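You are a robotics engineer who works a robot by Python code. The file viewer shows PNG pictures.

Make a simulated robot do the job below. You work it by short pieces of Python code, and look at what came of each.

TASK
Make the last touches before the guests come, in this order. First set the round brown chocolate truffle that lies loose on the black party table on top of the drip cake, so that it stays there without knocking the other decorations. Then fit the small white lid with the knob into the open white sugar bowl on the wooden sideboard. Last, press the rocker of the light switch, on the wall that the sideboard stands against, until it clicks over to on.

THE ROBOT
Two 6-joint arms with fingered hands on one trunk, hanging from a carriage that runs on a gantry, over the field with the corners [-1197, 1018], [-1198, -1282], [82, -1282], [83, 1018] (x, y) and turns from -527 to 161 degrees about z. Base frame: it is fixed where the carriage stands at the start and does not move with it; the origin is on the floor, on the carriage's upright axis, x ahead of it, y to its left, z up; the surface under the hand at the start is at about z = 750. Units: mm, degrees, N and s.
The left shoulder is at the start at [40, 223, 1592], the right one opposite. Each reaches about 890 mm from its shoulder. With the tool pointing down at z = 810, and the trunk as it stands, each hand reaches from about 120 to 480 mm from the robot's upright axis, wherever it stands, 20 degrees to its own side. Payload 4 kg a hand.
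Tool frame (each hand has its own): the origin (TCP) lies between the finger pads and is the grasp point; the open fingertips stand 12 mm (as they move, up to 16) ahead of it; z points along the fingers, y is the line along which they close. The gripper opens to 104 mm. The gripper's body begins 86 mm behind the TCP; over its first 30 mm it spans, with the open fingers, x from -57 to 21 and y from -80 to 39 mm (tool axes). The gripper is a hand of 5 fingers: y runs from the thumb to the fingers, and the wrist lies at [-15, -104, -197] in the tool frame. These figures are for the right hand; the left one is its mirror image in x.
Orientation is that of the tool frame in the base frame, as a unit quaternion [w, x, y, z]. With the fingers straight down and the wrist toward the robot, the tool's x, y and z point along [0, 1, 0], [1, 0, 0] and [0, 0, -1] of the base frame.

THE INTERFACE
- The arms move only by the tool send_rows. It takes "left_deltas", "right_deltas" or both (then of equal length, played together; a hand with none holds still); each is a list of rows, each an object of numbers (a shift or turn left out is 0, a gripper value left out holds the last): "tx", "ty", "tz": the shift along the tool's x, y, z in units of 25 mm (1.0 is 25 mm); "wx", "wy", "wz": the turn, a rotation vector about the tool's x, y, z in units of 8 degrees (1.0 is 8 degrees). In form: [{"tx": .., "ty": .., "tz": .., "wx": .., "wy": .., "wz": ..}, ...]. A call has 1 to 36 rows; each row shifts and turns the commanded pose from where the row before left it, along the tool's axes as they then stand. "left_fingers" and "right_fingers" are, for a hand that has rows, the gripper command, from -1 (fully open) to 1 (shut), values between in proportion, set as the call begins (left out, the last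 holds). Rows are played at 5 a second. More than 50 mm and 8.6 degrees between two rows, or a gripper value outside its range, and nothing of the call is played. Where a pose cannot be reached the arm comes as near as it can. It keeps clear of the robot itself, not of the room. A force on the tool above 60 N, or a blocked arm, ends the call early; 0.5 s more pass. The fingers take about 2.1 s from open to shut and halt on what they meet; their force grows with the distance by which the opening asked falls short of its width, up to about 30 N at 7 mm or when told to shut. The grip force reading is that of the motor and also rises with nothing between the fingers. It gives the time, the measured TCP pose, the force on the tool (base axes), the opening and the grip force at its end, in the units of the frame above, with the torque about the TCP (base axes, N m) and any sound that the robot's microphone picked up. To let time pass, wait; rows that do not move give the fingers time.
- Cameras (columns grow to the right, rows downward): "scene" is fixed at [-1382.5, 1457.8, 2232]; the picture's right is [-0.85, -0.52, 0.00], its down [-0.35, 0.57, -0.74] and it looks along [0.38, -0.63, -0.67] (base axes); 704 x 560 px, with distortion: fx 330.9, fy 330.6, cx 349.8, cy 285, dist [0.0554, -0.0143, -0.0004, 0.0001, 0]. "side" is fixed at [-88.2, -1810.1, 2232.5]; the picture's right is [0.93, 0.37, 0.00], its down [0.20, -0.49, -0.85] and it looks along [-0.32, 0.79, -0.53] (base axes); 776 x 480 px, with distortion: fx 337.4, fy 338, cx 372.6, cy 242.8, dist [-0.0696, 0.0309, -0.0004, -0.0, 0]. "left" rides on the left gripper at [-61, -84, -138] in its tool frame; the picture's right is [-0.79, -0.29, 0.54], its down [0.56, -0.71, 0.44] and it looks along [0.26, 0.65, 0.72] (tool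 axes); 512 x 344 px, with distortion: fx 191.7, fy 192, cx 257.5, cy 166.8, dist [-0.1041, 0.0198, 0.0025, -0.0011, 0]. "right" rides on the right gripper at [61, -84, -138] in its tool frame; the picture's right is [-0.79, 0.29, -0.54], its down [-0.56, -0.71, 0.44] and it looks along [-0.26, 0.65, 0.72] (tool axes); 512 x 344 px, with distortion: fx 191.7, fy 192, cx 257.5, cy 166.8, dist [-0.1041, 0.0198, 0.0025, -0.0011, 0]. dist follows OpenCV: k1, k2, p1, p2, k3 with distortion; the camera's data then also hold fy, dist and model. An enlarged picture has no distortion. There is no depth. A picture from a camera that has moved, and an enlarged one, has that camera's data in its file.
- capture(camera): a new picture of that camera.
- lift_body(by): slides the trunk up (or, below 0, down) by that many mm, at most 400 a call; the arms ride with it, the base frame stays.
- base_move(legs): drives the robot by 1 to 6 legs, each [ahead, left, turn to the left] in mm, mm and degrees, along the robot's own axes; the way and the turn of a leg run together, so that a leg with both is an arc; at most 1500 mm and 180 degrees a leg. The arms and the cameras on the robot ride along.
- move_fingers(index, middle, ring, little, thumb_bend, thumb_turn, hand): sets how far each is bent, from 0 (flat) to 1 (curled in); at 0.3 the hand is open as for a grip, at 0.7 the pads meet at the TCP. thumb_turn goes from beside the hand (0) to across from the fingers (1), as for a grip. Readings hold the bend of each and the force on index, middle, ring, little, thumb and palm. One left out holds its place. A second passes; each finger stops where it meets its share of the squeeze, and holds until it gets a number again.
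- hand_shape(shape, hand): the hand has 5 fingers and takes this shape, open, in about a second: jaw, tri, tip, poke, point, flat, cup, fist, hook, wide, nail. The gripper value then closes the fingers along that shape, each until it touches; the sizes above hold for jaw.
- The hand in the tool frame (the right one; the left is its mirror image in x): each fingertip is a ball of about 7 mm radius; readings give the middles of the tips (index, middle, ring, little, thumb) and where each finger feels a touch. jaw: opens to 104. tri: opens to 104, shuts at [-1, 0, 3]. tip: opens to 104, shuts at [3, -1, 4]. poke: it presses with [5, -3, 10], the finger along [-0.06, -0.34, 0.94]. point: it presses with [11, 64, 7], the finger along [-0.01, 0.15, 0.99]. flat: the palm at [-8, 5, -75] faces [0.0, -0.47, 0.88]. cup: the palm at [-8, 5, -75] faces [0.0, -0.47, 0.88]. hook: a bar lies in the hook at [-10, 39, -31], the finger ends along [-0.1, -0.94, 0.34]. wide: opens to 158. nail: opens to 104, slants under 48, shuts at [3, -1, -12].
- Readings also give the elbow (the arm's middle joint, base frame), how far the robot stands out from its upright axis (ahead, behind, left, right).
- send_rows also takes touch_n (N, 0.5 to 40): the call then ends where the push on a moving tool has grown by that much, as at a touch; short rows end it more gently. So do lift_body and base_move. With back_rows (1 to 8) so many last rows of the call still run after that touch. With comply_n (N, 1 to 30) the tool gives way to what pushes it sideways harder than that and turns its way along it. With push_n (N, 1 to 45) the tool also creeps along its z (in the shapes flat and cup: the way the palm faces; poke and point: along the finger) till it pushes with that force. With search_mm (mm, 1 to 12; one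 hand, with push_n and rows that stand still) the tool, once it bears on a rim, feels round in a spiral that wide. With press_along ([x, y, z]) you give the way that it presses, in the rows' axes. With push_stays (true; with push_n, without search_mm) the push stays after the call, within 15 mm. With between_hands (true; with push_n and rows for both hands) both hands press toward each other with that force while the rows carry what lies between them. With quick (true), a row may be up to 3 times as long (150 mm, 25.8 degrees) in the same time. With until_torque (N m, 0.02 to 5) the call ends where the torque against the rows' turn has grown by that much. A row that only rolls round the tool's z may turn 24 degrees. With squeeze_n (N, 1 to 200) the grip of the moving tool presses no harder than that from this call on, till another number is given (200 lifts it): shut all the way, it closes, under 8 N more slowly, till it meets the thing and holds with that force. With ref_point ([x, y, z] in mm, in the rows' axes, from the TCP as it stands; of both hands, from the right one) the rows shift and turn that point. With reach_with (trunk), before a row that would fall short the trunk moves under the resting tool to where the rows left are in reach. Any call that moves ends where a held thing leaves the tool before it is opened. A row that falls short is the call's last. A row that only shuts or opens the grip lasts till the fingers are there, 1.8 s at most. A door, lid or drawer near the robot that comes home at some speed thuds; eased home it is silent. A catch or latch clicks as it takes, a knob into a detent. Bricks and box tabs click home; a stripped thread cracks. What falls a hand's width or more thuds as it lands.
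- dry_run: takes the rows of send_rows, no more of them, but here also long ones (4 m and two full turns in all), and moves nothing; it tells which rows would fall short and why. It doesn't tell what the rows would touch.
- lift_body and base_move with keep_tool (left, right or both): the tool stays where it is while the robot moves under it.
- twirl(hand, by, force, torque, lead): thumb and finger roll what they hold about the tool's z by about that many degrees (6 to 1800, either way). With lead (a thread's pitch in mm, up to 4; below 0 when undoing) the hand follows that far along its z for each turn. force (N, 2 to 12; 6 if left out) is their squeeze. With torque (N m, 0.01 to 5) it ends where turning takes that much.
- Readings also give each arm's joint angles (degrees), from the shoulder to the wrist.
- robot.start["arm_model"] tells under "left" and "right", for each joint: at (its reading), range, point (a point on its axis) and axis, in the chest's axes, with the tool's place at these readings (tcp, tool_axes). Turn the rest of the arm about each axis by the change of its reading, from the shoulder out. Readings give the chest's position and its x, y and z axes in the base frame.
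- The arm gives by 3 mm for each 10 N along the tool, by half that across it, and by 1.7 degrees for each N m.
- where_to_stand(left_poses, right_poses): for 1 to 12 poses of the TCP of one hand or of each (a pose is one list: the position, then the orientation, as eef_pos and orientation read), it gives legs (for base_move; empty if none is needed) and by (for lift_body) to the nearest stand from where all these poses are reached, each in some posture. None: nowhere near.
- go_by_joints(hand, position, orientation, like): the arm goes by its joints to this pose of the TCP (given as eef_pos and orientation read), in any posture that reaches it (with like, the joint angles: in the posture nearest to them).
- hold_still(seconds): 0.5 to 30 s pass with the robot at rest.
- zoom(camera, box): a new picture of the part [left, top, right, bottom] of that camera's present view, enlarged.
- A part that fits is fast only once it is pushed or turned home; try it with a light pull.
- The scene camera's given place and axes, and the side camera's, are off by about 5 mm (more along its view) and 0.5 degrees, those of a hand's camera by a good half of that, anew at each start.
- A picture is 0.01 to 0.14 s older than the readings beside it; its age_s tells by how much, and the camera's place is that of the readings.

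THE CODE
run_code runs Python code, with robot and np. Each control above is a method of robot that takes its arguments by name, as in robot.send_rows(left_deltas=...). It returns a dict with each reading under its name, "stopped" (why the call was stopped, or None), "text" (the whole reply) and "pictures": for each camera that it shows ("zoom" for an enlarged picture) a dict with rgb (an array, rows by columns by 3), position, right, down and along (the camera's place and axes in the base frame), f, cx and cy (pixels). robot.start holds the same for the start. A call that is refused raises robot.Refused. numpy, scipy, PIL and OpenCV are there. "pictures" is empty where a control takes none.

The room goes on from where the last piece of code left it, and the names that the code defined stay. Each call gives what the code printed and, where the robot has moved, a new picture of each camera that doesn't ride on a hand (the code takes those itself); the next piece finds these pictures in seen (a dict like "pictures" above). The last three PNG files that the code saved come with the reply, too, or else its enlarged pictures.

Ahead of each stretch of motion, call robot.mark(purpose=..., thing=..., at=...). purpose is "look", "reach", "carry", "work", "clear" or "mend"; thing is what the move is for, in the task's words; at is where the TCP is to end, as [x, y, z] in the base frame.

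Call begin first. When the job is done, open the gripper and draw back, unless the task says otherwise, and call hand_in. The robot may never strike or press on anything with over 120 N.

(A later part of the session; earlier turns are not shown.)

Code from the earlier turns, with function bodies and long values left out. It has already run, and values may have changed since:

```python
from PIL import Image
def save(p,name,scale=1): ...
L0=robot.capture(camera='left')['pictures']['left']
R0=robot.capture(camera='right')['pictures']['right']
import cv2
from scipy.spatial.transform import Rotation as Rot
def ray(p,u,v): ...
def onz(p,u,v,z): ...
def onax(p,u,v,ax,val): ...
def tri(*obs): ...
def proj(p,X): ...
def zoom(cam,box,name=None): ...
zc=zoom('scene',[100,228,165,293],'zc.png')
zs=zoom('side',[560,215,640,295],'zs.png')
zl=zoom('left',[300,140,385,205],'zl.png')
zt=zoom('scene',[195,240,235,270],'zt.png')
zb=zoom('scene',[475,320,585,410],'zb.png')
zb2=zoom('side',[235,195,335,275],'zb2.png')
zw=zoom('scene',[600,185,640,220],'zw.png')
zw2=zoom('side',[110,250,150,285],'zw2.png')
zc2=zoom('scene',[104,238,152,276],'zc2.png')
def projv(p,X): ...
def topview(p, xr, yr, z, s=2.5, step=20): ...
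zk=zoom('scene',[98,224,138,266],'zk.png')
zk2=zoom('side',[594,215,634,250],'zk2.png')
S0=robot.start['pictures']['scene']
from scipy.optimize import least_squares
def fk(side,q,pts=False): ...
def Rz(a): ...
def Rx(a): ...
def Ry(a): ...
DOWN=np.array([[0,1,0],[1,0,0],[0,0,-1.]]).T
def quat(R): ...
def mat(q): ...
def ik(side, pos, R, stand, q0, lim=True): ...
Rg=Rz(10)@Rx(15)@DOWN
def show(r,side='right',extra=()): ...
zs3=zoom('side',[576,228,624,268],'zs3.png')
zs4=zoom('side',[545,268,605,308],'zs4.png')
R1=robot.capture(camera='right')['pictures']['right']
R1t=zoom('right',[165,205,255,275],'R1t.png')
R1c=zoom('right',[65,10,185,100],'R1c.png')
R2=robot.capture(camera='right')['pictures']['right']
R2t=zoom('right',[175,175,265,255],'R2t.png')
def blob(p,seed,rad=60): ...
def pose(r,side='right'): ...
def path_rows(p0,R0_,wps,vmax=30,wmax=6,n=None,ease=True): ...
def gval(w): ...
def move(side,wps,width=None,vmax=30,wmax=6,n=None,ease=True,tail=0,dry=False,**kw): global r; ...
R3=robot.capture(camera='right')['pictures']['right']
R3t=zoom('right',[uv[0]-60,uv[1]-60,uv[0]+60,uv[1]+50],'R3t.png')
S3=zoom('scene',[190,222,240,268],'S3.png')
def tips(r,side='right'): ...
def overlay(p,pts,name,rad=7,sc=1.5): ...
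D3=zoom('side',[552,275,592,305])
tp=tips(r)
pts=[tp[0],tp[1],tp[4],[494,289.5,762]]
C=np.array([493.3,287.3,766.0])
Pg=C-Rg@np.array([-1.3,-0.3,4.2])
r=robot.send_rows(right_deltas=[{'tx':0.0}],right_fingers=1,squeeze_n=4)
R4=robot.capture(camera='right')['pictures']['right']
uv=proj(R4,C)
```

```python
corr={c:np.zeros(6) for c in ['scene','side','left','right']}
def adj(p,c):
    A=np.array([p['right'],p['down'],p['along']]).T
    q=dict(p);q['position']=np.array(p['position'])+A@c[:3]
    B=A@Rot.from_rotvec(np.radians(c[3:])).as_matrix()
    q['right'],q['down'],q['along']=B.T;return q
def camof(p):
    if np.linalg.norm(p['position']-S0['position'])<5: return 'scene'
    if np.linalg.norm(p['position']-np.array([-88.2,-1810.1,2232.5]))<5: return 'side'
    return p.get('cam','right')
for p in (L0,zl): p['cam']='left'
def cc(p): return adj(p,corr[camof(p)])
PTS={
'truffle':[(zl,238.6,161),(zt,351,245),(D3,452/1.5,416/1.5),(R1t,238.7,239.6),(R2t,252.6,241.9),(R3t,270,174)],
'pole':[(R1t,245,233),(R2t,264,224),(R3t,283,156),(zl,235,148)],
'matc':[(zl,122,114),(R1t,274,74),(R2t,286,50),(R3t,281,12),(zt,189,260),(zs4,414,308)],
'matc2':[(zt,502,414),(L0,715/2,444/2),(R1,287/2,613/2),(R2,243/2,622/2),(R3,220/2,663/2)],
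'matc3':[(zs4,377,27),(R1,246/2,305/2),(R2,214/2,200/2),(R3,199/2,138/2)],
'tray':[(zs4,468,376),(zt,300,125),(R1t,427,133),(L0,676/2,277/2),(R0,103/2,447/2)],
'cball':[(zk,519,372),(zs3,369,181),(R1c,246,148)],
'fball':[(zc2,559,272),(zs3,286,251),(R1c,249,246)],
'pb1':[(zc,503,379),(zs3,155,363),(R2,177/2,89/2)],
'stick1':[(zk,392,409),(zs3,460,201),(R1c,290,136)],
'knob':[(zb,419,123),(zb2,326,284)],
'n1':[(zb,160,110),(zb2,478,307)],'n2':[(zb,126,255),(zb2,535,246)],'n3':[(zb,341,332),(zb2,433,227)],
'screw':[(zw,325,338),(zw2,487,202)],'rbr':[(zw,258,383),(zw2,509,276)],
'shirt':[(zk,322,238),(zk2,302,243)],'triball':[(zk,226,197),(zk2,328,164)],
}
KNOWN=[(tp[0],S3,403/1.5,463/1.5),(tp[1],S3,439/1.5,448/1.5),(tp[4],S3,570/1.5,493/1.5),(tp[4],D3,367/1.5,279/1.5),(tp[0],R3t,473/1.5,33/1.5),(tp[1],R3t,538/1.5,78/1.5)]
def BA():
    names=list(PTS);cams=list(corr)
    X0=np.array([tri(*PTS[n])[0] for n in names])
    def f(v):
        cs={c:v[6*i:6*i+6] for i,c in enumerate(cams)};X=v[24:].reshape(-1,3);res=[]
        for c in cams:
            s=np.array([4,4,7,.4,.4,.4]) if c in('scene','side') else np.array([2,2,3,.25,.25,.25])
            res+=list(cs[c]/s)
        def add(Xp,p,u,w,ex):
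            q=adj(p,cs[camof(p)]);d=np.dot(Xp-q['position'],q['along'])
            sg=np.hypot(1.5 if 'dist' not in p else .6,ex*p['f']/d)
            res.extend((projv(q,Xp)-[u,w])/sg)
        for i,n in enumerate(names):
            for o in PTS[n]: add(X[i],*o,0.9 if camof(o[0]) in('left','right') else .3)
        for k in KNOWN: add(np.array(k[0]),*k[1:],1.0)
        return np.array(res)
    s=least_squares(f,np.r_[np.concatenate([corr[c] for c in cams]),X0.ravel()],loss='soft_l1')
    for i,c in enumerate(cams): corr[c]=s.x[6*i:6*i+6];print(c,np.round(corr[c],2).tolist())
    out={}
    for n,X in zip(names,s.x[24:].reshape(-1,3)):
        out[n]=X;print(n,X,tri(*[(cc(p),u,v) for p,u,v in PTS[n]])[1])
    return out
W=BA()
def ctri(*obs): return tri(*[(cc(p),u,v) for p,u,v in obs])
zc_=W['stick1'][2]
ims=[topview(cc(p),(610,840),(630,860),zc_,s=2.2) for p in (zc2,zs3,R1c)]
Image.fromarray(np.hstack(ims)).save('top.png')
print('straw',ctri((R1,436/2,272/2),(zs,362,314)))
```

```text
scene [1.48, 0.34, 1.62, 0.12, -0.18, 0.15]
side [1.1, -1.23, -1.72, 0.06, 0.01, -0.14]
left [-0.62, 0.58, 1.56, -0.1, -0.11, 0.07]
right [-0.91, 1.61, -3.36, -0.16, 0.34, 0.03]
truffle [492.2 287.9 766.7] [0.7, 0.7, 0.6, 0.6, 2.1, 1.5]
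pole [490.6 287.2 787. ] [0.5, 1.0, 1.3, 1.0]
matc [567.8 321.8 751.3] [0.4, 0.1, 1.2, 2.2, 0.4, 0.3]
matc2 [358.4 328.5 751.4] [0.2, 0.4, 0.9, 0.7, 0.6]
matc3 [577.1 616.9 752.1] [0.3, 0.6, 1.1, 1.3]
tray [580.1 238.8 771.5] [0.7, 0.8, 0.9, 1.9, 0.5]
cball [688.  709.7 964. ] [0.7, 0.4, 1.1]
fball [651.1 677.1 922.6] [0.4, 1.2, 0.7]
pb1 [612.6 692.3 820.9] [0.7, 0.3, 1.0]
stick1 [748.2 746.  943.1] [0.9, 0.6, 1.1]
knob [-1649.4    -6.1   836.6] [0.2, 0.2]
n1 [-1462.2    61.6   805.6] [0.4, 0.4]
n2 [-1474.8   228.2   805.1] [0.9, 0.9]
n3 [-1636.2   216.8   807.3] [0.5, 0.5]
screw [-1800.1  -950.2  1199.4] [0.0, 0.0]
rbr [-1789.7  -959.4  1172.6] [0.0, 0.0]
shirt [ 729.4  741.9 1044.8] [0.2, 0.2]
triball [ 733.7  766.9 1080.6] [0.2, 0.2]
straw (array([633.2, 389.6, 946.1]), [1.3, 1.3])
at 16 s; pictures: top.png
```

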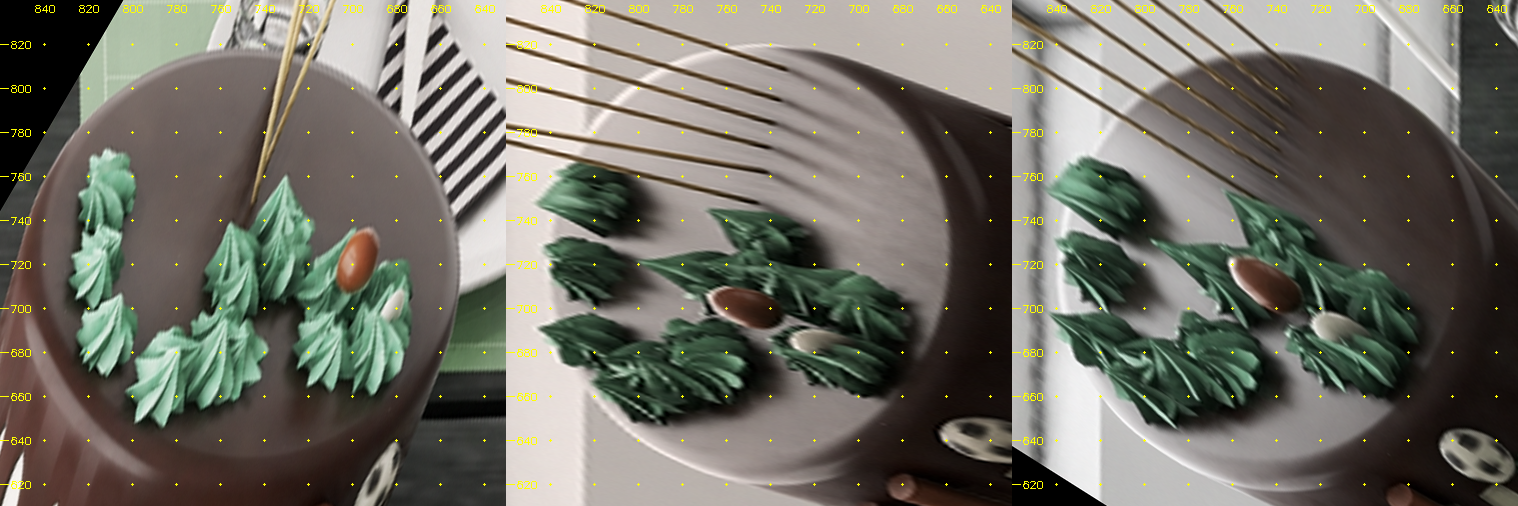

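```python
for uv in [(365,197),(357,218),(377,262),(330,185),(270,250)]: print('shirt',onax(cc(zk),*uv,0,729.5))
for uv in [(213,88),(225,180),(190,62)]: print('trophy',onax(cc(zk),*uv,0,752))
for uv in [(232,120),(222,165)]: print('laurel',onax(cc(zk),*uv,0,807))
Rp=Rz(2)@Rx(18)@DOWN
off=np.array([-1,-2,4.5])
Cp=np.array([757,700,943+16.3]);Pp=Cp-Rp@off;print(Pp)
for q in [(24,-30,-70),(24,-30,-86),(24,-10,-100),(24,-30,-129),(24,60,-55),(24,45,-80),(61,-84,-138),(15,22,4)]: print(q,Pp+Rp@np.array(q))
wp=[((494,288,830),Rg),((500,310,930),Rg),((560,450,1015),None),((690,610,1025),Rp),((Pp[0],Pp[1]-14,1003),Rp)]
poses=move('right',wp,vmax=32,dry=True)
stn=(69.8,635.7,10.35,1423.7);q=r['right_joint angles']
for p_,R_ in poses[::2]+[(Pp,Rp)]:
    q,e,el=ik('right',p_,R_,stn,q);print(p_,q,e,el)
```

```text
shirt [ 729.5  717.3 1053.2]
shirt [ 729.5  724.7 1045.9]
shirt [ 729.5  726.4 1022.3]
shirt [ 729.5  727.9 1066. ]
shirt [ 729.5  763.5 1051.4]
trophy [ 752.   743.1 1119.1]
trophy [ 752.   757.9 1078.3]
trophy [ 752.   746.1 1134.4]
laurel [ 807.   724.5 1072.9]
laurel [ 807.   737.8 1055.7]
[759.  699.6 963.9]
(24, -30, -70) [ 729.   699.8 1037.9]
(24, -30, -86) [ 729.2  694.8 1053.1]
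(24, -10, -100) [ 749.3  691.2 1066.4]
(24, -30, -129) [ 729.6  681.6 1094. ]
(24, 60, -55) [ 818.8  707.6 1023.6]
(24, 45, -80) [ 804.1  699.3 1047.4]
(61, -84, -138) [ 674.5  712.1 1114. ]
(15, 22, 4) [780.5 715.9 964.7]
23 rows right hand would fall short: row 18, 19, 20, 21, 22, 23 (row 18: the arm would meet the robot's body; short by 26.0 mm and 1.0 degrees; another posture of the arm reaches the last pose; with reach_with the robot looks for a place from which the rows are in reach)
right fingertips at the last pose, as now bent (base frame): [[773.0, 696.0, 999.0], [774.0, 680.0, 995.0], [751.0, 645.0, 1049.0], [749.0, 628.0, 1049.0], [734.0, 687.0, 999.0]]
[494.8 286.3 784.1] [-16.4  30.6   0.   84.4  56.6 -34.  -14.1] 0.0 [ 127.3  241.3 1131. ]
[494.1 288.6 838.9] [-22.5  36.2   0.   96.9  50.5 -35.5  -0.2] 0.0 [ 108.8  209.7 1155.4]
[497.1 300.2 902.8] [-27.8  43.8   0.  109.1  44.3 -37.3  15.7] 0.0 [ 104.2  173.4 1189.8]
[504.4 323.2 948.9] [-28.7  47.3   0.  117.3  39.5 -41.7  26. ] 0.0 [ 110.7  159.5 1204.3]
[523.2 371.7 986.2] [-20.2  38.5   0.  123.3  34.9 -57.1  25.8] 0.0 [ 124.2  201.3 1160.4]
[ 549.2  429.4 1010.8] [ -8.   21.2   0.  124.3  26.8 -74.5  18.6] 0.0 [ 156.9  298.5 1101.8]
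[ 578.4  479.  1018.1] [  0.8   6.7   0.  119.8  16.7 -81.6  12.6] 0.0 [ 190.9  390.6 1082.4]
[ 616.   526.9 1022. ] [  8.6  -3.7   0.  111.6   7.3 -81.7  10.4] 0.0 [ 225.4  460.2 1088.8]
[ 657.9  574.  1024.4] [ 16.1 -10.5   0.  100.8   0.  -77.9  11.7] 0.0 [ 258.8  507.2 1107. ]
[ 698.6  619.8 1024.5] [ 23.3 -14.6   0.   88.4  -5.3 -72.1  15.2] 0.0 [ 290.4  537.8 1129.9]
[ 738.7  664.  1012.1] [ 31.1 -16.5   0.   72.   -8.2 -63.6  18.9] 0.0 [ 324.9  555.1 1157. ]
[ 759.   685.6 1003. ] [ 35.9 -16.9   0.   61.6  -9.3 -58.1  21.5] 0.0 [ 345.1  561.2 1174.7]
[759.  699.6 963.9] [ 36.8 -17.1   0.   52.1 -10.6 -49.7  23.7] 0.0 [ 348.7  563.  1178.6]
at 16 s; pictures: scene, side
```

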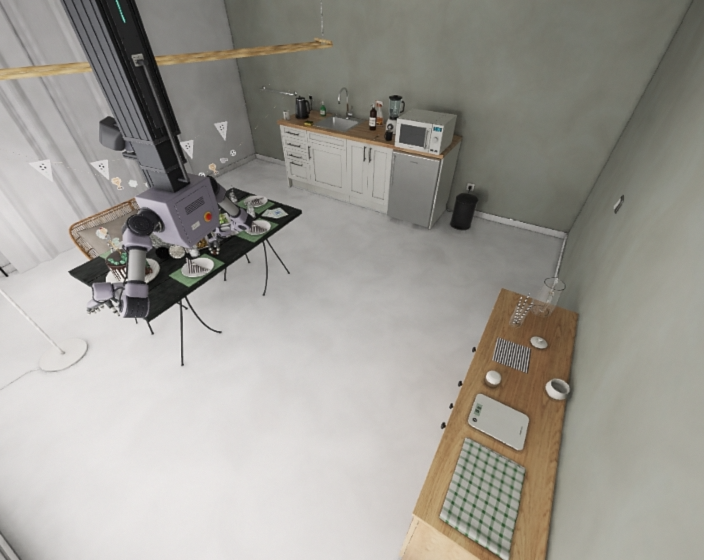

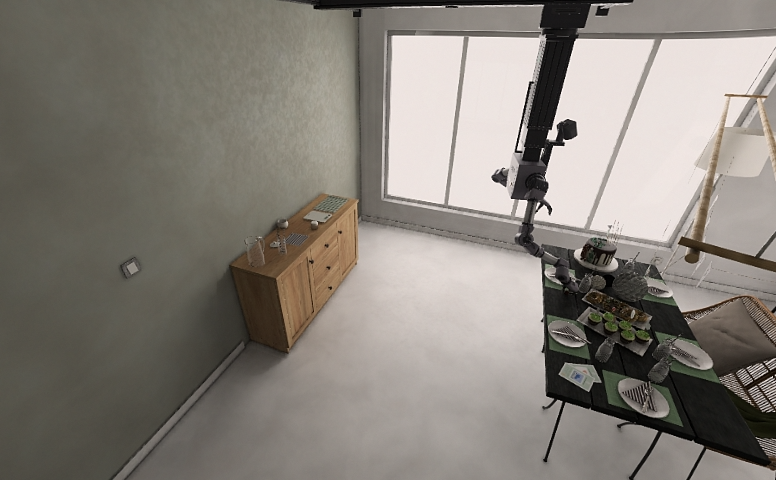

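```python
sh=np.array([5,170,0])
wp=[((494,288,830),Rg),((505,315,930),Rg),((570,390,1005),Rp),(np.array((690,630,1015))-sh,Rp),(np.array((Pp[0],Pp[1]-12,1000))-sh,Rp),(Pp-sh-[0,0,8],Rp)]
poses=move('right',wp,vmax=32,dry=True)
for p_,R_ in poses[::3]+[poses[-1]]:
    q,e,el=ik('right',p_,R_,stn,q);print(p_,q,e,el)
```

```text
20 rows every row is in reach
right fingertips at the last pose, as now bent (base frame): [[768.0, 540.0, 952.0], [770.0, 524.0, 948.0], [747.0, 489.0, 1002.0], [744.0, 472.0, 1002.0], [729.0, 531.0, 952.0]]
[494.6 286.3 784.2] [-16.4  30.6   0.   84.4  56.6 -34.  -14.1] 0.0 [ 127.2  241.2 1131.1]
[496.  294.3 870.7] [-25.1  39.6   0.  103.2  47.2 -36.7   7.7] 0.0 [ 104.8  192.6 1170.6]
[513.1 327.9 951.5] [-26.5  45.3   0.  117.   38.5 -43.9  27. ] 0.0 [ 113.6  168.5 1193.5]
[ 567.1  387.5 1004.3] [-10.3  30.7   0.  120.3  30.5 -65.2  29.7] 0.0 [ 158.   246.4 1127.3]
[ 643.5  434.8 1013.6] [  7.5  15.7   0.  108.   23.  -74.6  20.2] 0.0 [ 238.2  345.1 1099.3]
[ 727.9  490.7 1011.1] [ 23.5   5.2   0.   87.5  14.8 -71.5  14.4] 0.0 [ 316.5  422.2 1121.5]
[754.  528.1 967.3] [ 28.    0.4   0.   72.6  10.8 -61.3  12.5] 0.0 [ 335.   454.9 1134.2]
[754.  529.6 955.9] [ 28.    0.2   0.   70.6  10.8 -59.3  12.2] 0.0 [ 334.6  455.9 1134. ]
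at 16 s; pictures: scene, side
```

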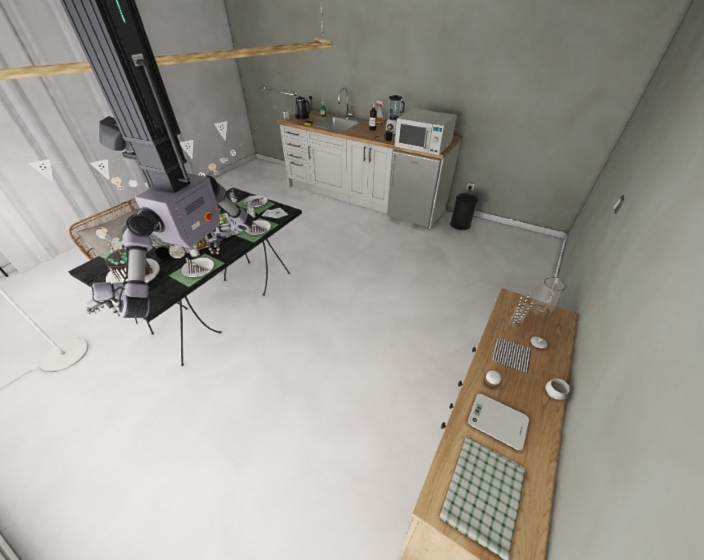

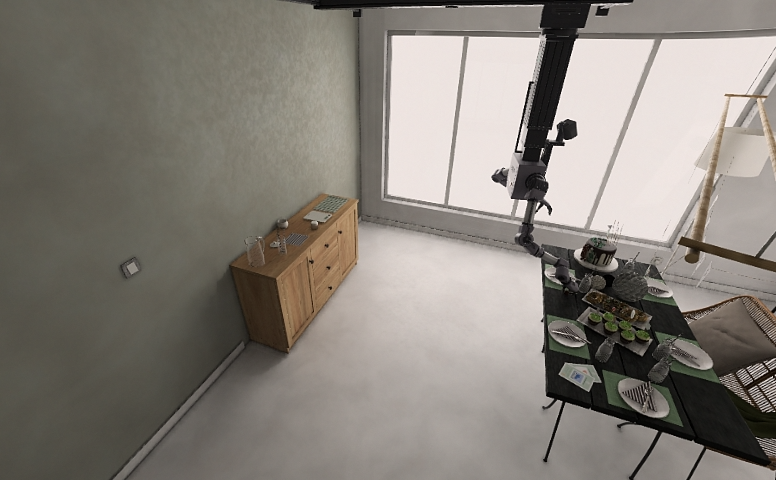

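```python
robot.mark(purpose='carry',thing='chocolate truffle',at=[759,700,964])
move('right',[((494,288,830),Rg),((505,312,930),Rg),((570,390,1008),Rp)],vmax=30)
show(r)
assert r['stopped'] is None and r['right_width']>15
d=Rz(10.35).T@np.array([4,172,0])
r=robot.base_move(legs=[[float(d[0]),float(d[1]),0]])
show(r)
R5=robot.capture(camera='right')['pictures']['right'];save(R5,'R5.png',2)
uv=proj(R5,[730,730,943]);R5c=zoom('right',[uv[0]-80,max(0,uv[1]-60),uv[0]+80,uv[1]+60],'R5c.png')
assert r['stopped'] is None and r['right_width']>15
move('right',[((700,630,1012),Rp),((Pp[0],Pp[1]-14,1000),Rp)],dry=True);
```

```text
stopped: None clock 19.2
  eef_pos [567.7, 391.3, 1007.1]
  orientation [-0.11, 0.686, 0.711, 0.109]
  ft_force [-0.8, -0.6, 0.0]
  ft_torque [0.0, 0.02, -0.02]
  width 20.3
  gripper_force 4.5
  finger forces [3.0, 1.5, 0.1, 0.0, 4.4, 0.0]
  joint angles [-10.0, 29.6, 0.0, 120.8, 29.3, -66.0, 29.7]
  base [69.2, 634.9, 10.5] chest [69.7, 635.6, 1423.7] [0.9837, 0.1797, -0.0001]
stopped: None clock 20.9
  eef_pos [570.6, 564.8, 1006.1]
  orientation [-0.108, 0.686, 0.711, 0.11]
  ft_force [-0.3, 0.2, -0.5]
  ft_torque [0.03, 0.02, 0.02]
  width 20.3
  gripper_force 3.9
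  finger forces [2.9, 1.5, 0.0, 0.0, 4.5, 0.0]
  joint angles [-10.0, 29.4, 0.0, 120.9, 29.2, -66.1, 29.6]
  base [76.3, 806.4, 10.3] chest [73.9, 807.7, 1423.8] [0.984, 0.1784, 0.0]
10 rows every row is in reach
right fingertips at the last pose, as now bent (base frame): [[775.0, 694.0, 997.0], [776.0, 677.0, 993.0], [755.0, 640.0, 1051.0], [753.0, 624.0, 1052.0], [737.0, 685.0, 997.0]]
at 21 s; pictures: scene, side, R5.png, R5c.png
```

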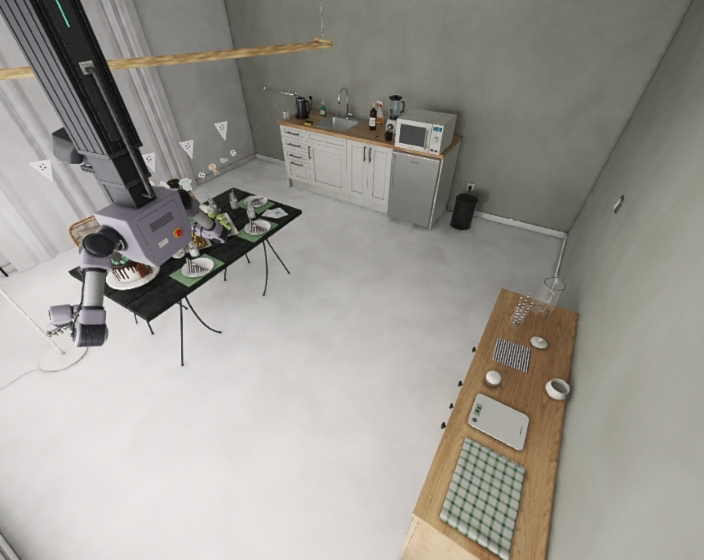

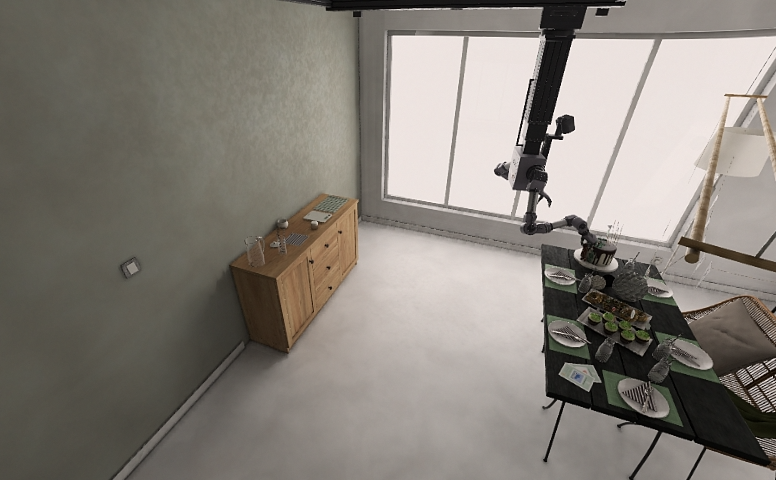

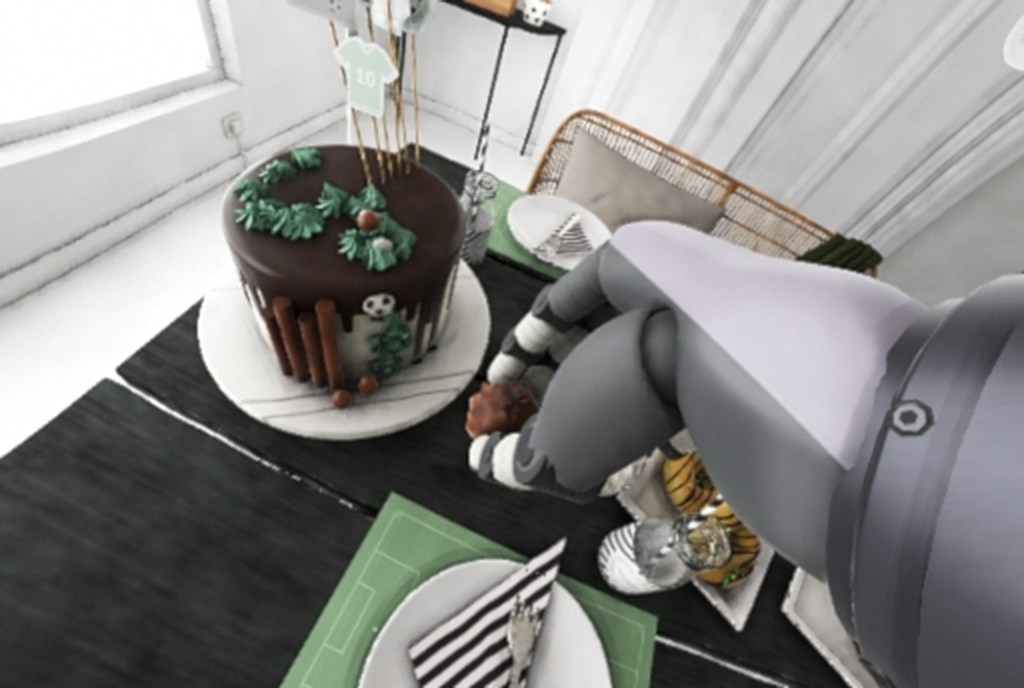

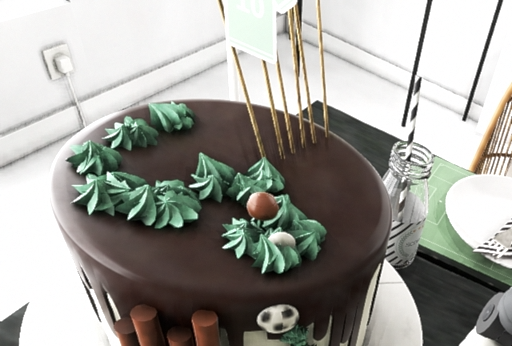

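```python
print(ctri((zs3,369,181),(R1c,246,148),(R5c,262,206)), ctri((zs3,580,231),(R5c,327,137)),ctri((zs3,487,209),(R5c,283,157)))
move('right',[((700,630,1012),Rp),((Pp[0],Pp[1]-10,995),Rp)],vmax=28)
show(r,extra=['fingertips'])
R6=robot.capture(camera='right')['pictures']['right'];save(R6,'R6.png',2)
D6=zoom('side',[580,215,635,265],'D6.png')
uv=proj(R6,[757,700,950]);R6c=zoom('right',[uv[0]-110,uv[1]-110,uv[0]+70,uv[1]+50])
overlay(cc(R6c),[[757,700,943],[757,700,959.3]],'o1.png',[2,17],2)
```

```text
(array([688.6, 712. , 962.2]), [0.8, 0.7, 0.2]) (array([810.2, 734.2, 942.5]), [0.6, 0.6]) (array([763.1, 743. , 942.7]), [0.3, 0.3])
stopped: None clock 23.6
  eef_pos [760.3, 689.2, 994.5]
  orientation [-0.113, 0.685, 0.711, 0.11]
  ft_force [0.7, -0.2, -0.7]
  ft_torque [-0.02, -0.02, 0.03]
  width 20.3
  gripper_force 3.9
  finger forces [2.8, 1.6, 0.0, 0.0, 4.4, 0.0]
  joint angles [28.5, 2.0, 0.0, 76.9, 12.3, -66.1, 13.0]
  fingertips [[6.6, 16.2, 4.2], [-9.7, 16.3, 4.4], [-26.8, -5.7, -61.9], [-42.1, -8.6, -68.0], [-0.2, -23.3, 2.8]]
  base [76.5, 809.2, 10.4] chest [73.9, 808.2, 1423.8] [0.984, 0.1783, 0.0]
at 24 s; pictures: scene, side, R6.png, D6.png, o1.png
```

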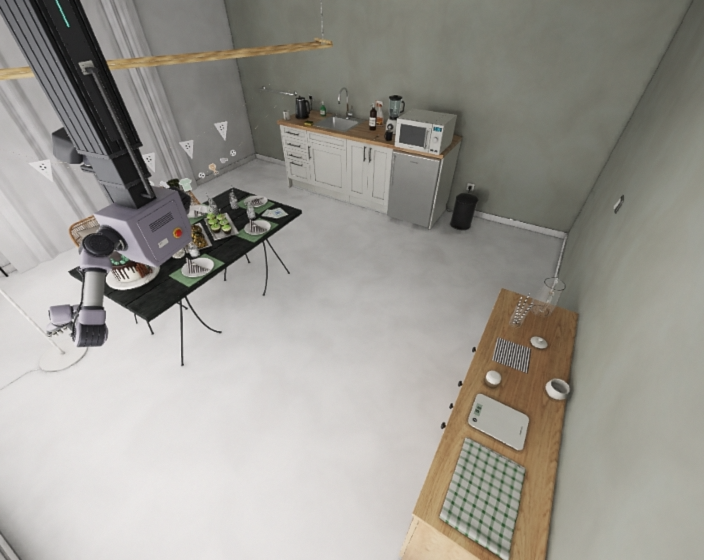

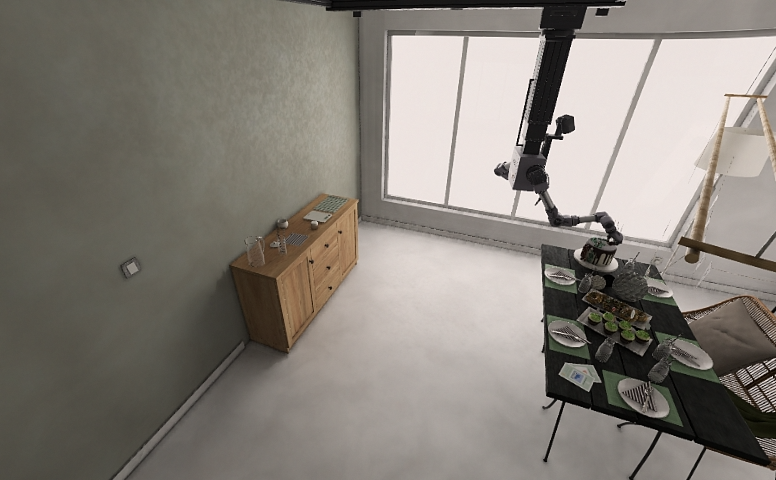

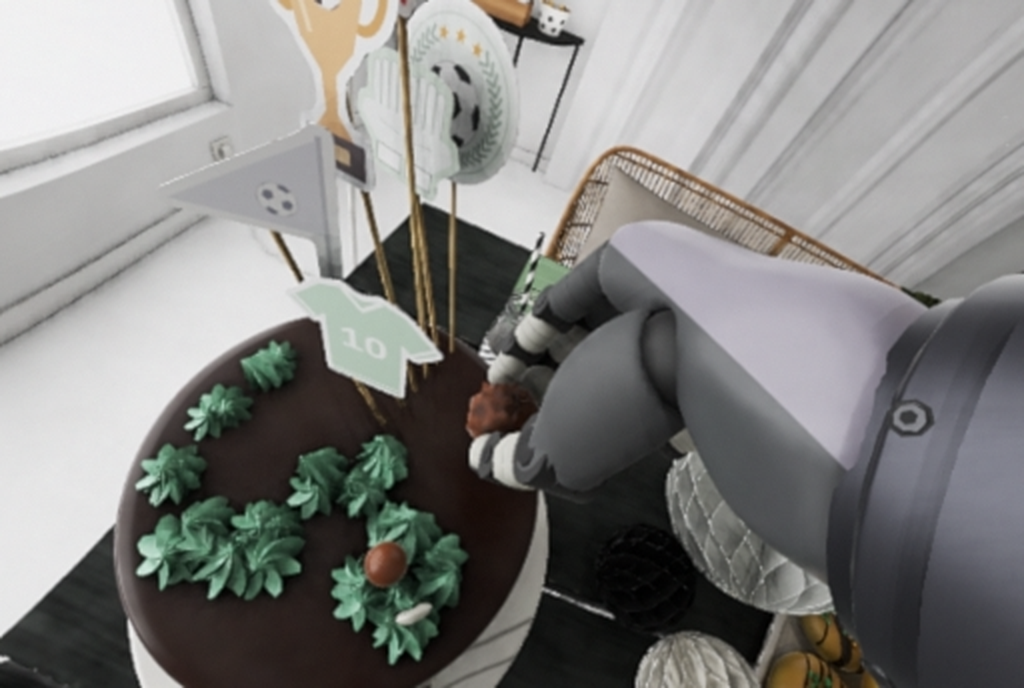

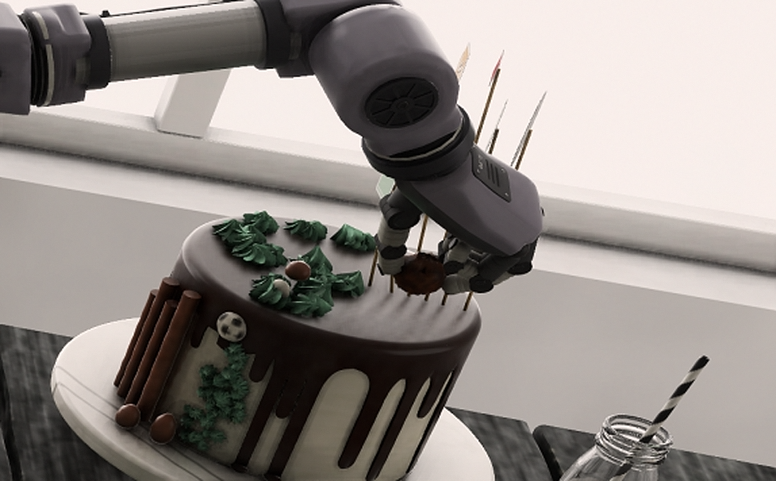

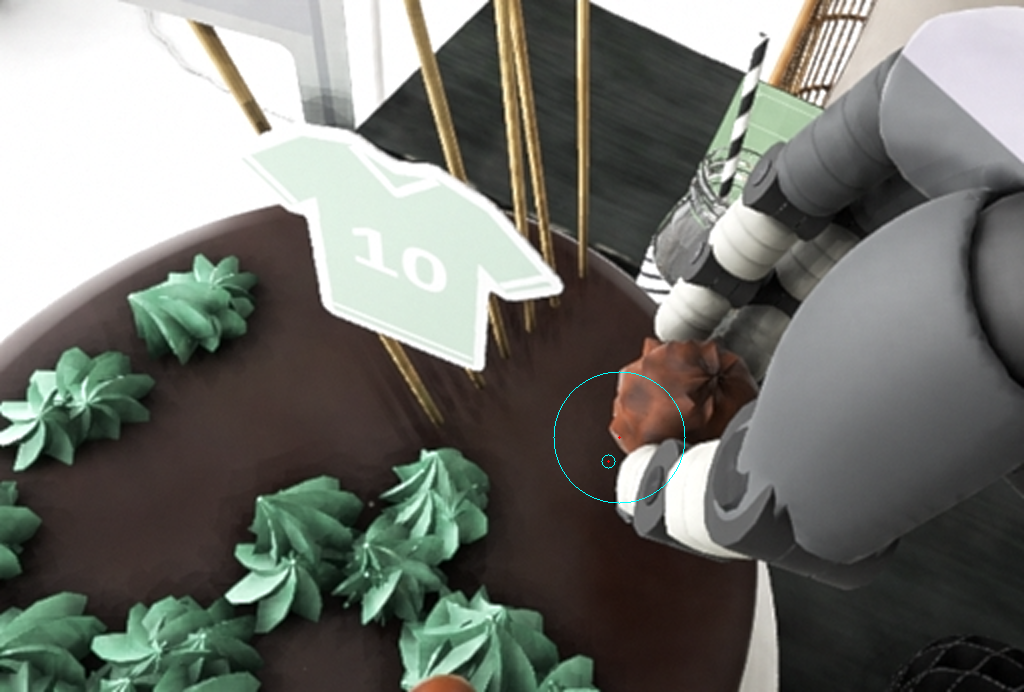

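```python
p,R=pose(r)
rows,_=path_rows(p,R,[((757.5,702,970),Rp)],vmax=5,n=6,ease=False)
rows2,_=path_rows(np.array((757.5,702,970.)),Rp,[((757.5,702,959),Rp)],n=11,ease=False)
r=robot.send_rows(right_deltas=rows+rows2,touch_n=1.5)
show(r,extra=['fingertips','touch'])
R7=robot.capture(camera='right')['pictures']['right']
uv=proj(R7,[757,702,955]);R7c=zoom('right',[uv[0]-90,uv[1]-90,uv[0]+70,uv[1]+50],'R7c.png')
D7=zoom('side',[590,232,622,256],'D7.png')
```

```text
stopped: stopped in row 15 (right hand): the force on the tool changed by as much as was asked; the commanded pose now lies on the row's line, as far along as the tool got clock 27.1
  eef_pos [756.4, 703.2, 964.4]
  orientation [-0.113, 0.685, 0.711, 0.11]
  ft_force [0.3, 0.0, 0.5]
  ft_torque [0.02, -0.03, 0.0]
  width 20.1
  gripper_force 4.2
  finger forces [3.2, 1.9, 0.0, 0.0, 5.1, 0.0]
  joint angles [27.8, 0.3, 0.0, 72.4, 10.8, -60.9, 12.4]
  fingertips [[6.6, 16.2, 4.2], [-9.7, 16.3, 4.4], [-26.8, -5.7, -61.9], [-42.1, -8.6, -68.0], [0.6, -21.9, 2.6]]
  touch [[4.0, 13.2, 4.3], [-9.5, 10.3, 4.2], None, None, [0.0, -17.3, 2.5]]
  base [76.5, 809.2, 10.4] chest [73.9, 808.2, 1423.8] [0.984, 0.1783, 0.0]
at 27 s; pictures: scene, side, R7c.png, D7.png
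```

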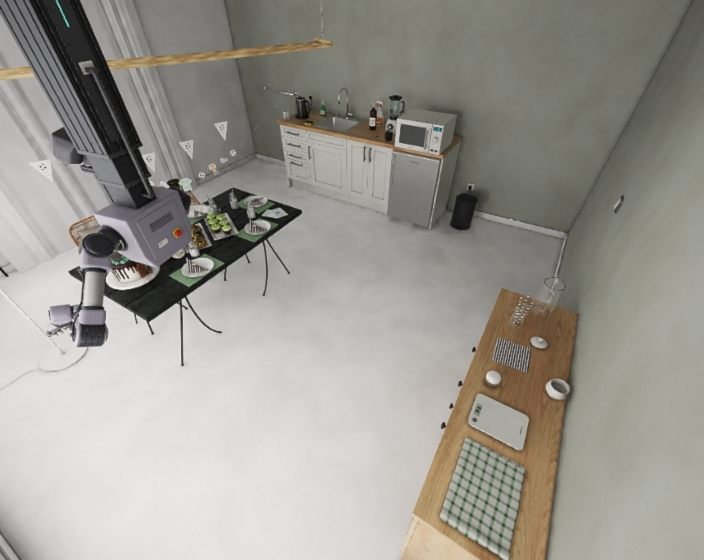

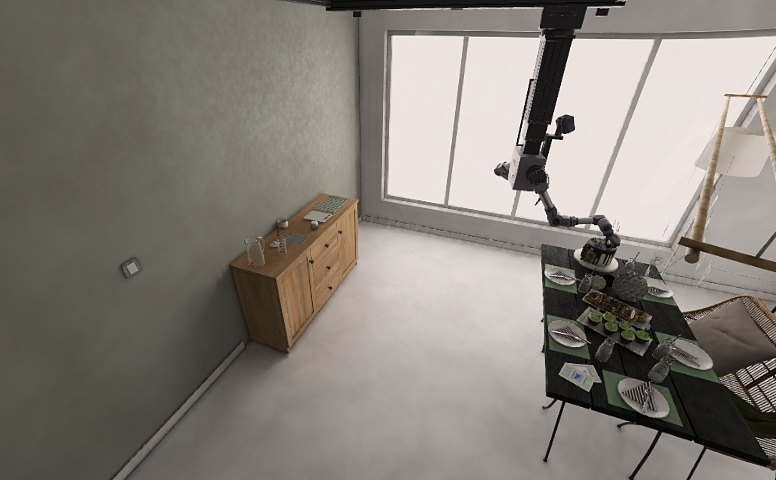

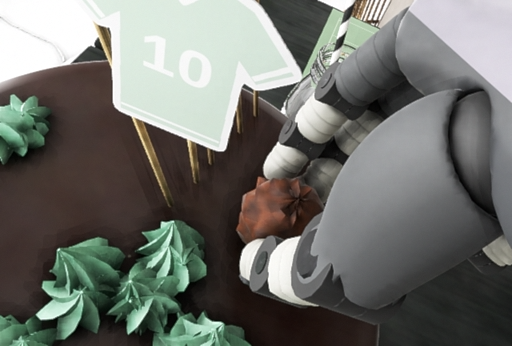

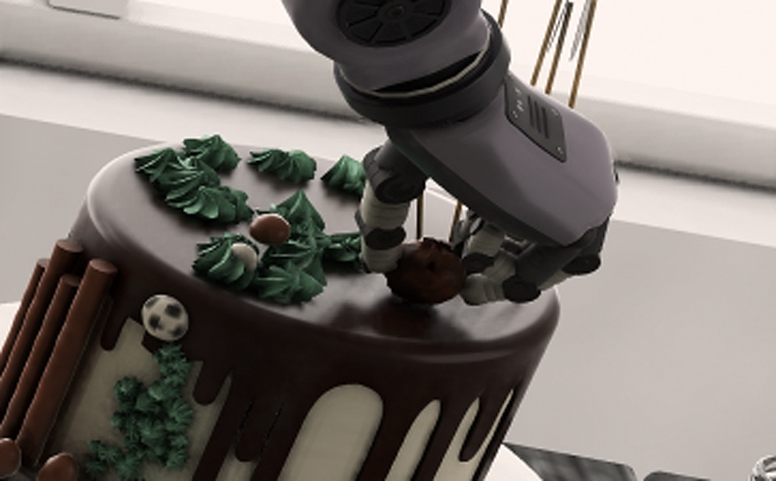

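```python
robot.mark(purpose='clear',thing='chocolate truffle',at=[700,620,1040])
r=robot.send_rows(right_deltas=[{'tx':0.0}]*4,right_fingers=gval(42))
show(r,extra=['fingertips','touch'])
R8c=zoom('right',[uv[0]-90,uv[1]-90,uv[0]+70,uv[1]+50],'R8c.png')
D8=zoom('side',[590,232,622,256],'D8.png')
```

```text
stopped: None clock 29.0
  eef_pos [756.8, 699.8, 964.8]
  orientation [-0.115, 0.686, 0.711, 0.106]
  ft_force [0.8, 0.0, 0.8]
  ft_torque [-0.02, -0.04, -0.02]
  width 42.8
  gripper_force 0.0
  finger forces [0.1, 0.0, 0.1, 0.0, 0.1, 0.0]
  joint angles [28.0, 0.2, 0.0, 72.5, 10.6, -61.5, 12.5]
  fingertips [[8.7, 27.8, 4.4], [-9.7, 27.8, 4.5], [-25.9, -7.0, -55.3], [-41.4, -9.3, -62.6], [1.3, -28.7, 2.4]]
  touch None
  base [76.5, 809.2, 10.4] chest [73.9, 808.2, 1423.8] [0.984, 0.1783, 0.0]
at 29 s; pictures: scene, side, R8c.png, D8.png
```

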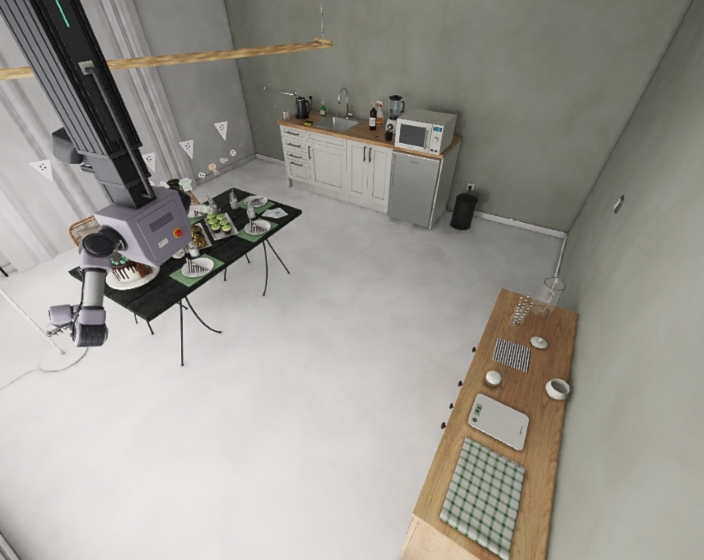

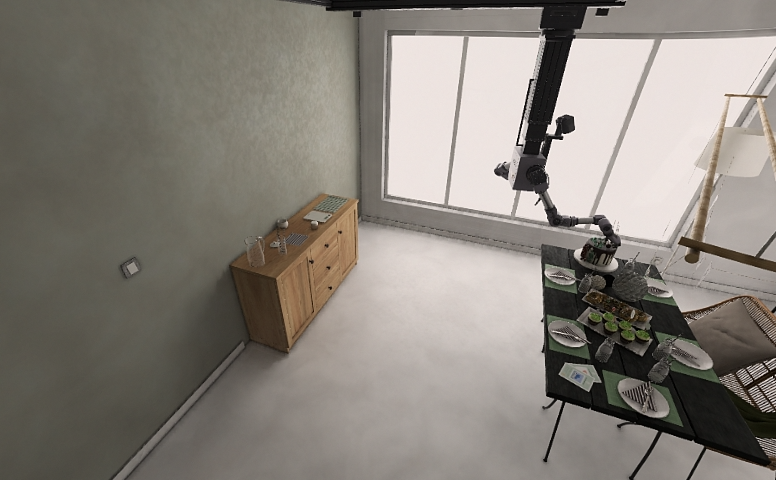

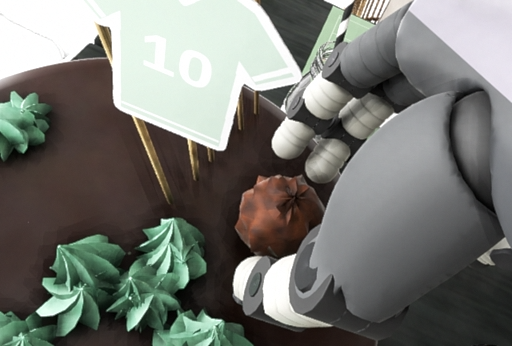

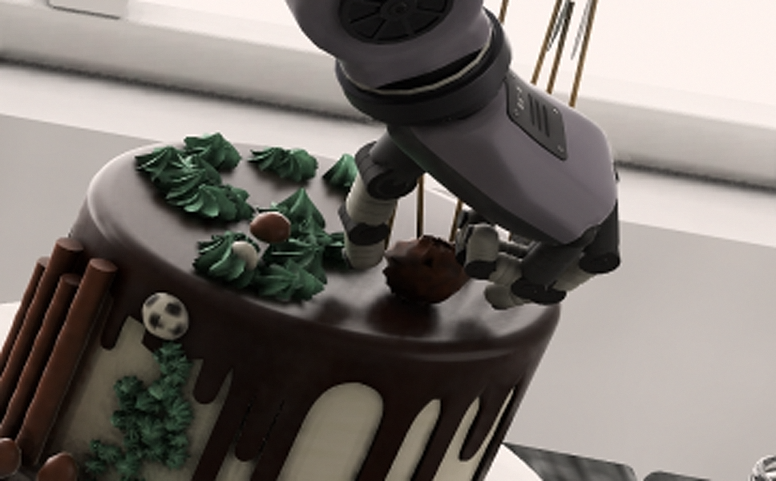

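```python
la=zoom('scene',[524,330,554,354]);lb=zoom('side',[263,235,291,253])
ba=zoom('scene',[538,372,578,404]);bb=zoom('side',[269,214,297,232])
def hs(ims,name,h=480):
    Image.fromarray(np.hstack([cv2.resize(i['rgb'] if isinstance(i,dict) else i,None,fx=1,fy=1)[:h] if (i['rgb'] if isinstance(i,dict) else i).shape[0]>=h else np.pad((i['rgb'] if isinstance(i,dict) else i),((0,h-(i['rgb'] if isinstance(i,dict) else i).shape[0]),(0,0),(0,0))) for i in ims])).save(name)
hs([la,lb],'lid.png',563);hs([ba,bb],'bowl.png',563)
print('back edge',[onz(cc(zb),*uv,806) for uv in [(643,0),(612,210),(562,560)]])
print('back edge side',[onz(cc(zb2),*uv,806) for uv in [(52,420),(590,8)]])
print('front edge',[onz(cc(zb),*uv,806) for uv in [(103,0),(0,262)]])
ga=zoom('scene',[495,268,585,340],'ga.png')
```

```text
back edge [array([-1805.8,  -294.2,   806. ]), array([-1805.9,   -23.3,   806. ]), array([-1807.2,   333.1,   806. ])]
back edge side [array([-1802.3,  -354.3,   806. ]), array([-1810.5,   965.6,   806. ])]
front edge [array([-1387.1,   -41.2,   806. ]), array([-1389. ,   288.8,   806. ])]
at 29 s; pictures: lid.png, bowl.png, ga.png
```

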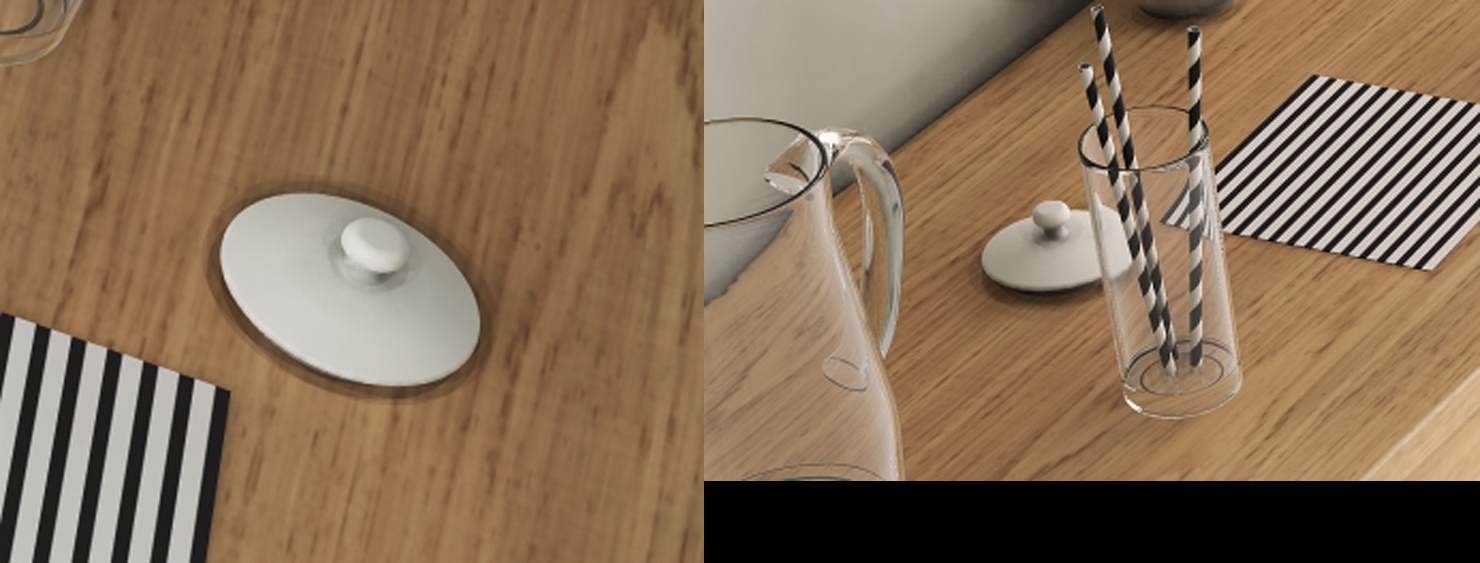

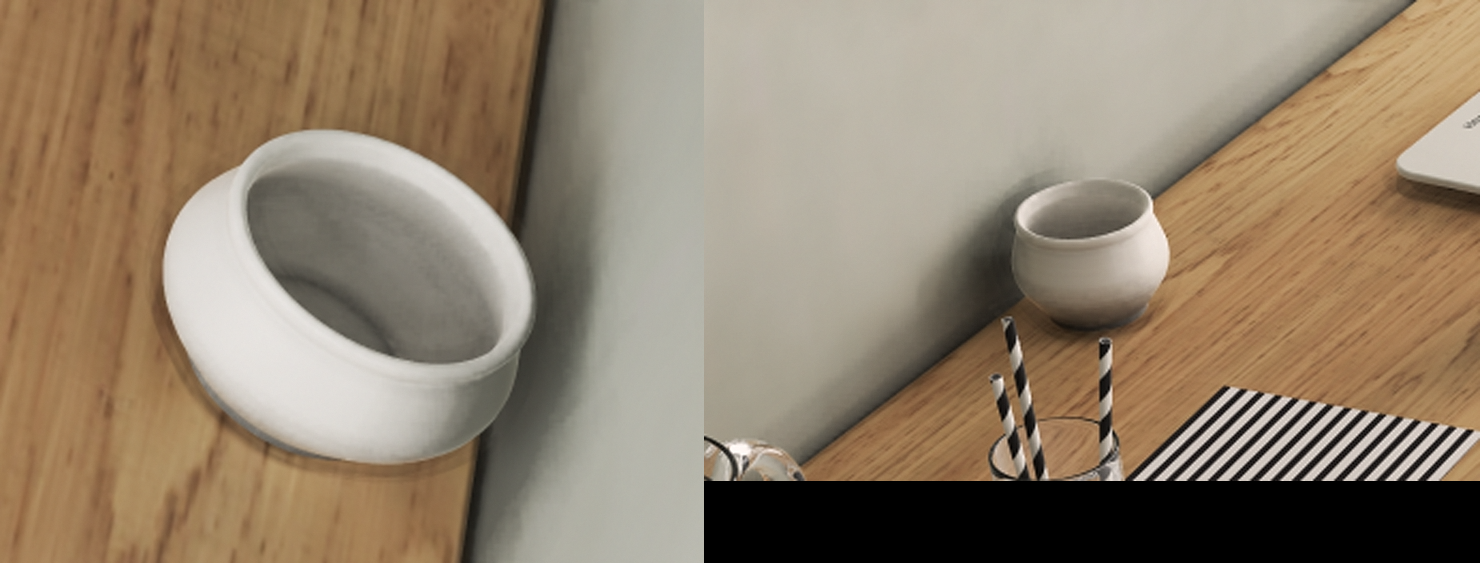

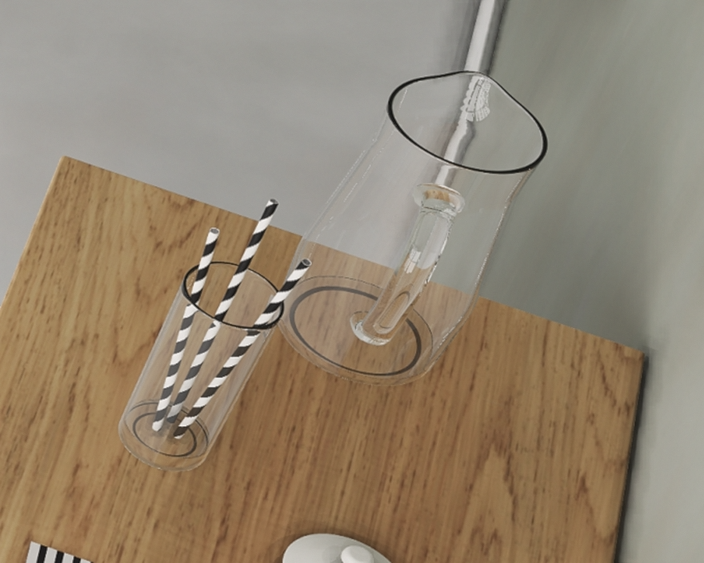

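```python
def fitcirc(obs,x0):
    def f(v):
        res=[]
        for p,pts in obs:
            for u,w in pts:
                X=onz(cc(p),u,w,v[2]);res.append(np.hypot(X[0]-v[0],X[1]-v[1])-v[3])
        return res
    s=least_squares(f,x0);return s.x,np.round(s.fun,1)
lidobs=[(la,[(220,256),(250,203),(302,193),(420,237),(480,318),(450,374),(395,385),(300,352),(240,305)]),(lb,[(981-704,262),(1000-704,230),(1005-704,282),(1050-704,288),(1085-704,209)])]
print('lid rim',fitcirc(lidobs,[-1650,-6,815,38]))
bowlobs=[(ba,[(228,200),(260,145),(320,129),(420,160),(500,218),(535,290),(515,350),(445,380),(350,355),(260,285)]),(bb,[(1014-704,220),(1040-704,192),(1100-704,179),(1140-704,187),(1153-704,205),(1120-704,236),(1060-704,246),(1025-704,238)])]
print('bowl rim',fitcirc(bowlobs,[-1756,268,872,38]))
print('knob top',ctri((la,376,238),(lb,1051-704,209)),'knob mid',ctri((la,375,245),(lb,1051-704,214)),'neck base',ctri((la,367,270),(lb,1054-704,234)))
print('knob d',69/la['f']*np.dot(np.array([-1649,-6,835])-la['position'],la['along']))
print('straws',ctri((ga,214,231),(lb,1194-704,29)),ctri((ga,273,202),(lb,1085-704,66)),ctri((ga,305,263),(lb,1097-704,8)))
print('glass rim',ctri((ga,235,296),(lb,1143-704,138)),'jug rim',ctri((ga,467,122),(zb2,192,270)),'handle',ctri((ga,437,215),(zb2,255,262)))
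```

```text
lid rim (array([-1650. ,    -5.1,   815. ,    39.5]), array([ 0.3,  0.3, -0.2, -1.8, -0.5, -0.1,  0.2, -1.5,  0.3,  1. ,  0.9,
       -0. ,  0.6,  0.5]))
bowl rim (array([-1757. ,   266.8,   868.9,    39.8]), array([ 0.1, -0.2, -0.1, -1.6, -0.1, -0.7, -1.8, -0.3, -0.2,  0.5,  0.1,
        0.8,  1.7,  0.5, -1.2, -0.6,  1.3,  1.7]))
knob top (array([-1649.6,    -5.7,   839.7]), [0.5, 0.5]) knob mid (array([-1650.3,    -5.7,   836.5]), [0.4, 0.4]) neck base (array([-1651.5,    -5.7,   824. ]), [0.4, 0.4])
knob d 22.55375981973962
straws (array([-1490.7,   -63.8,  1014.6]), [0.4, 0.4]) (array([-1519.2,  -114.1,  1014.1]), [0.5, 0.5]) (array([-1547.8,   -63.8,  1014.3]), [0.7, 0.7])
glass rim (array([-1520.2,   -80. ,   954.3]), [0.0, 0.0]) jug rim (array([-1617.6,  -266.8,  1013.7]), [1.6, 1.6]) handle (array([-1609.7,  -183.2,   985.2]), [11.6, 11.6])
at 29 s; pictures: none, as the robot has not moved
```

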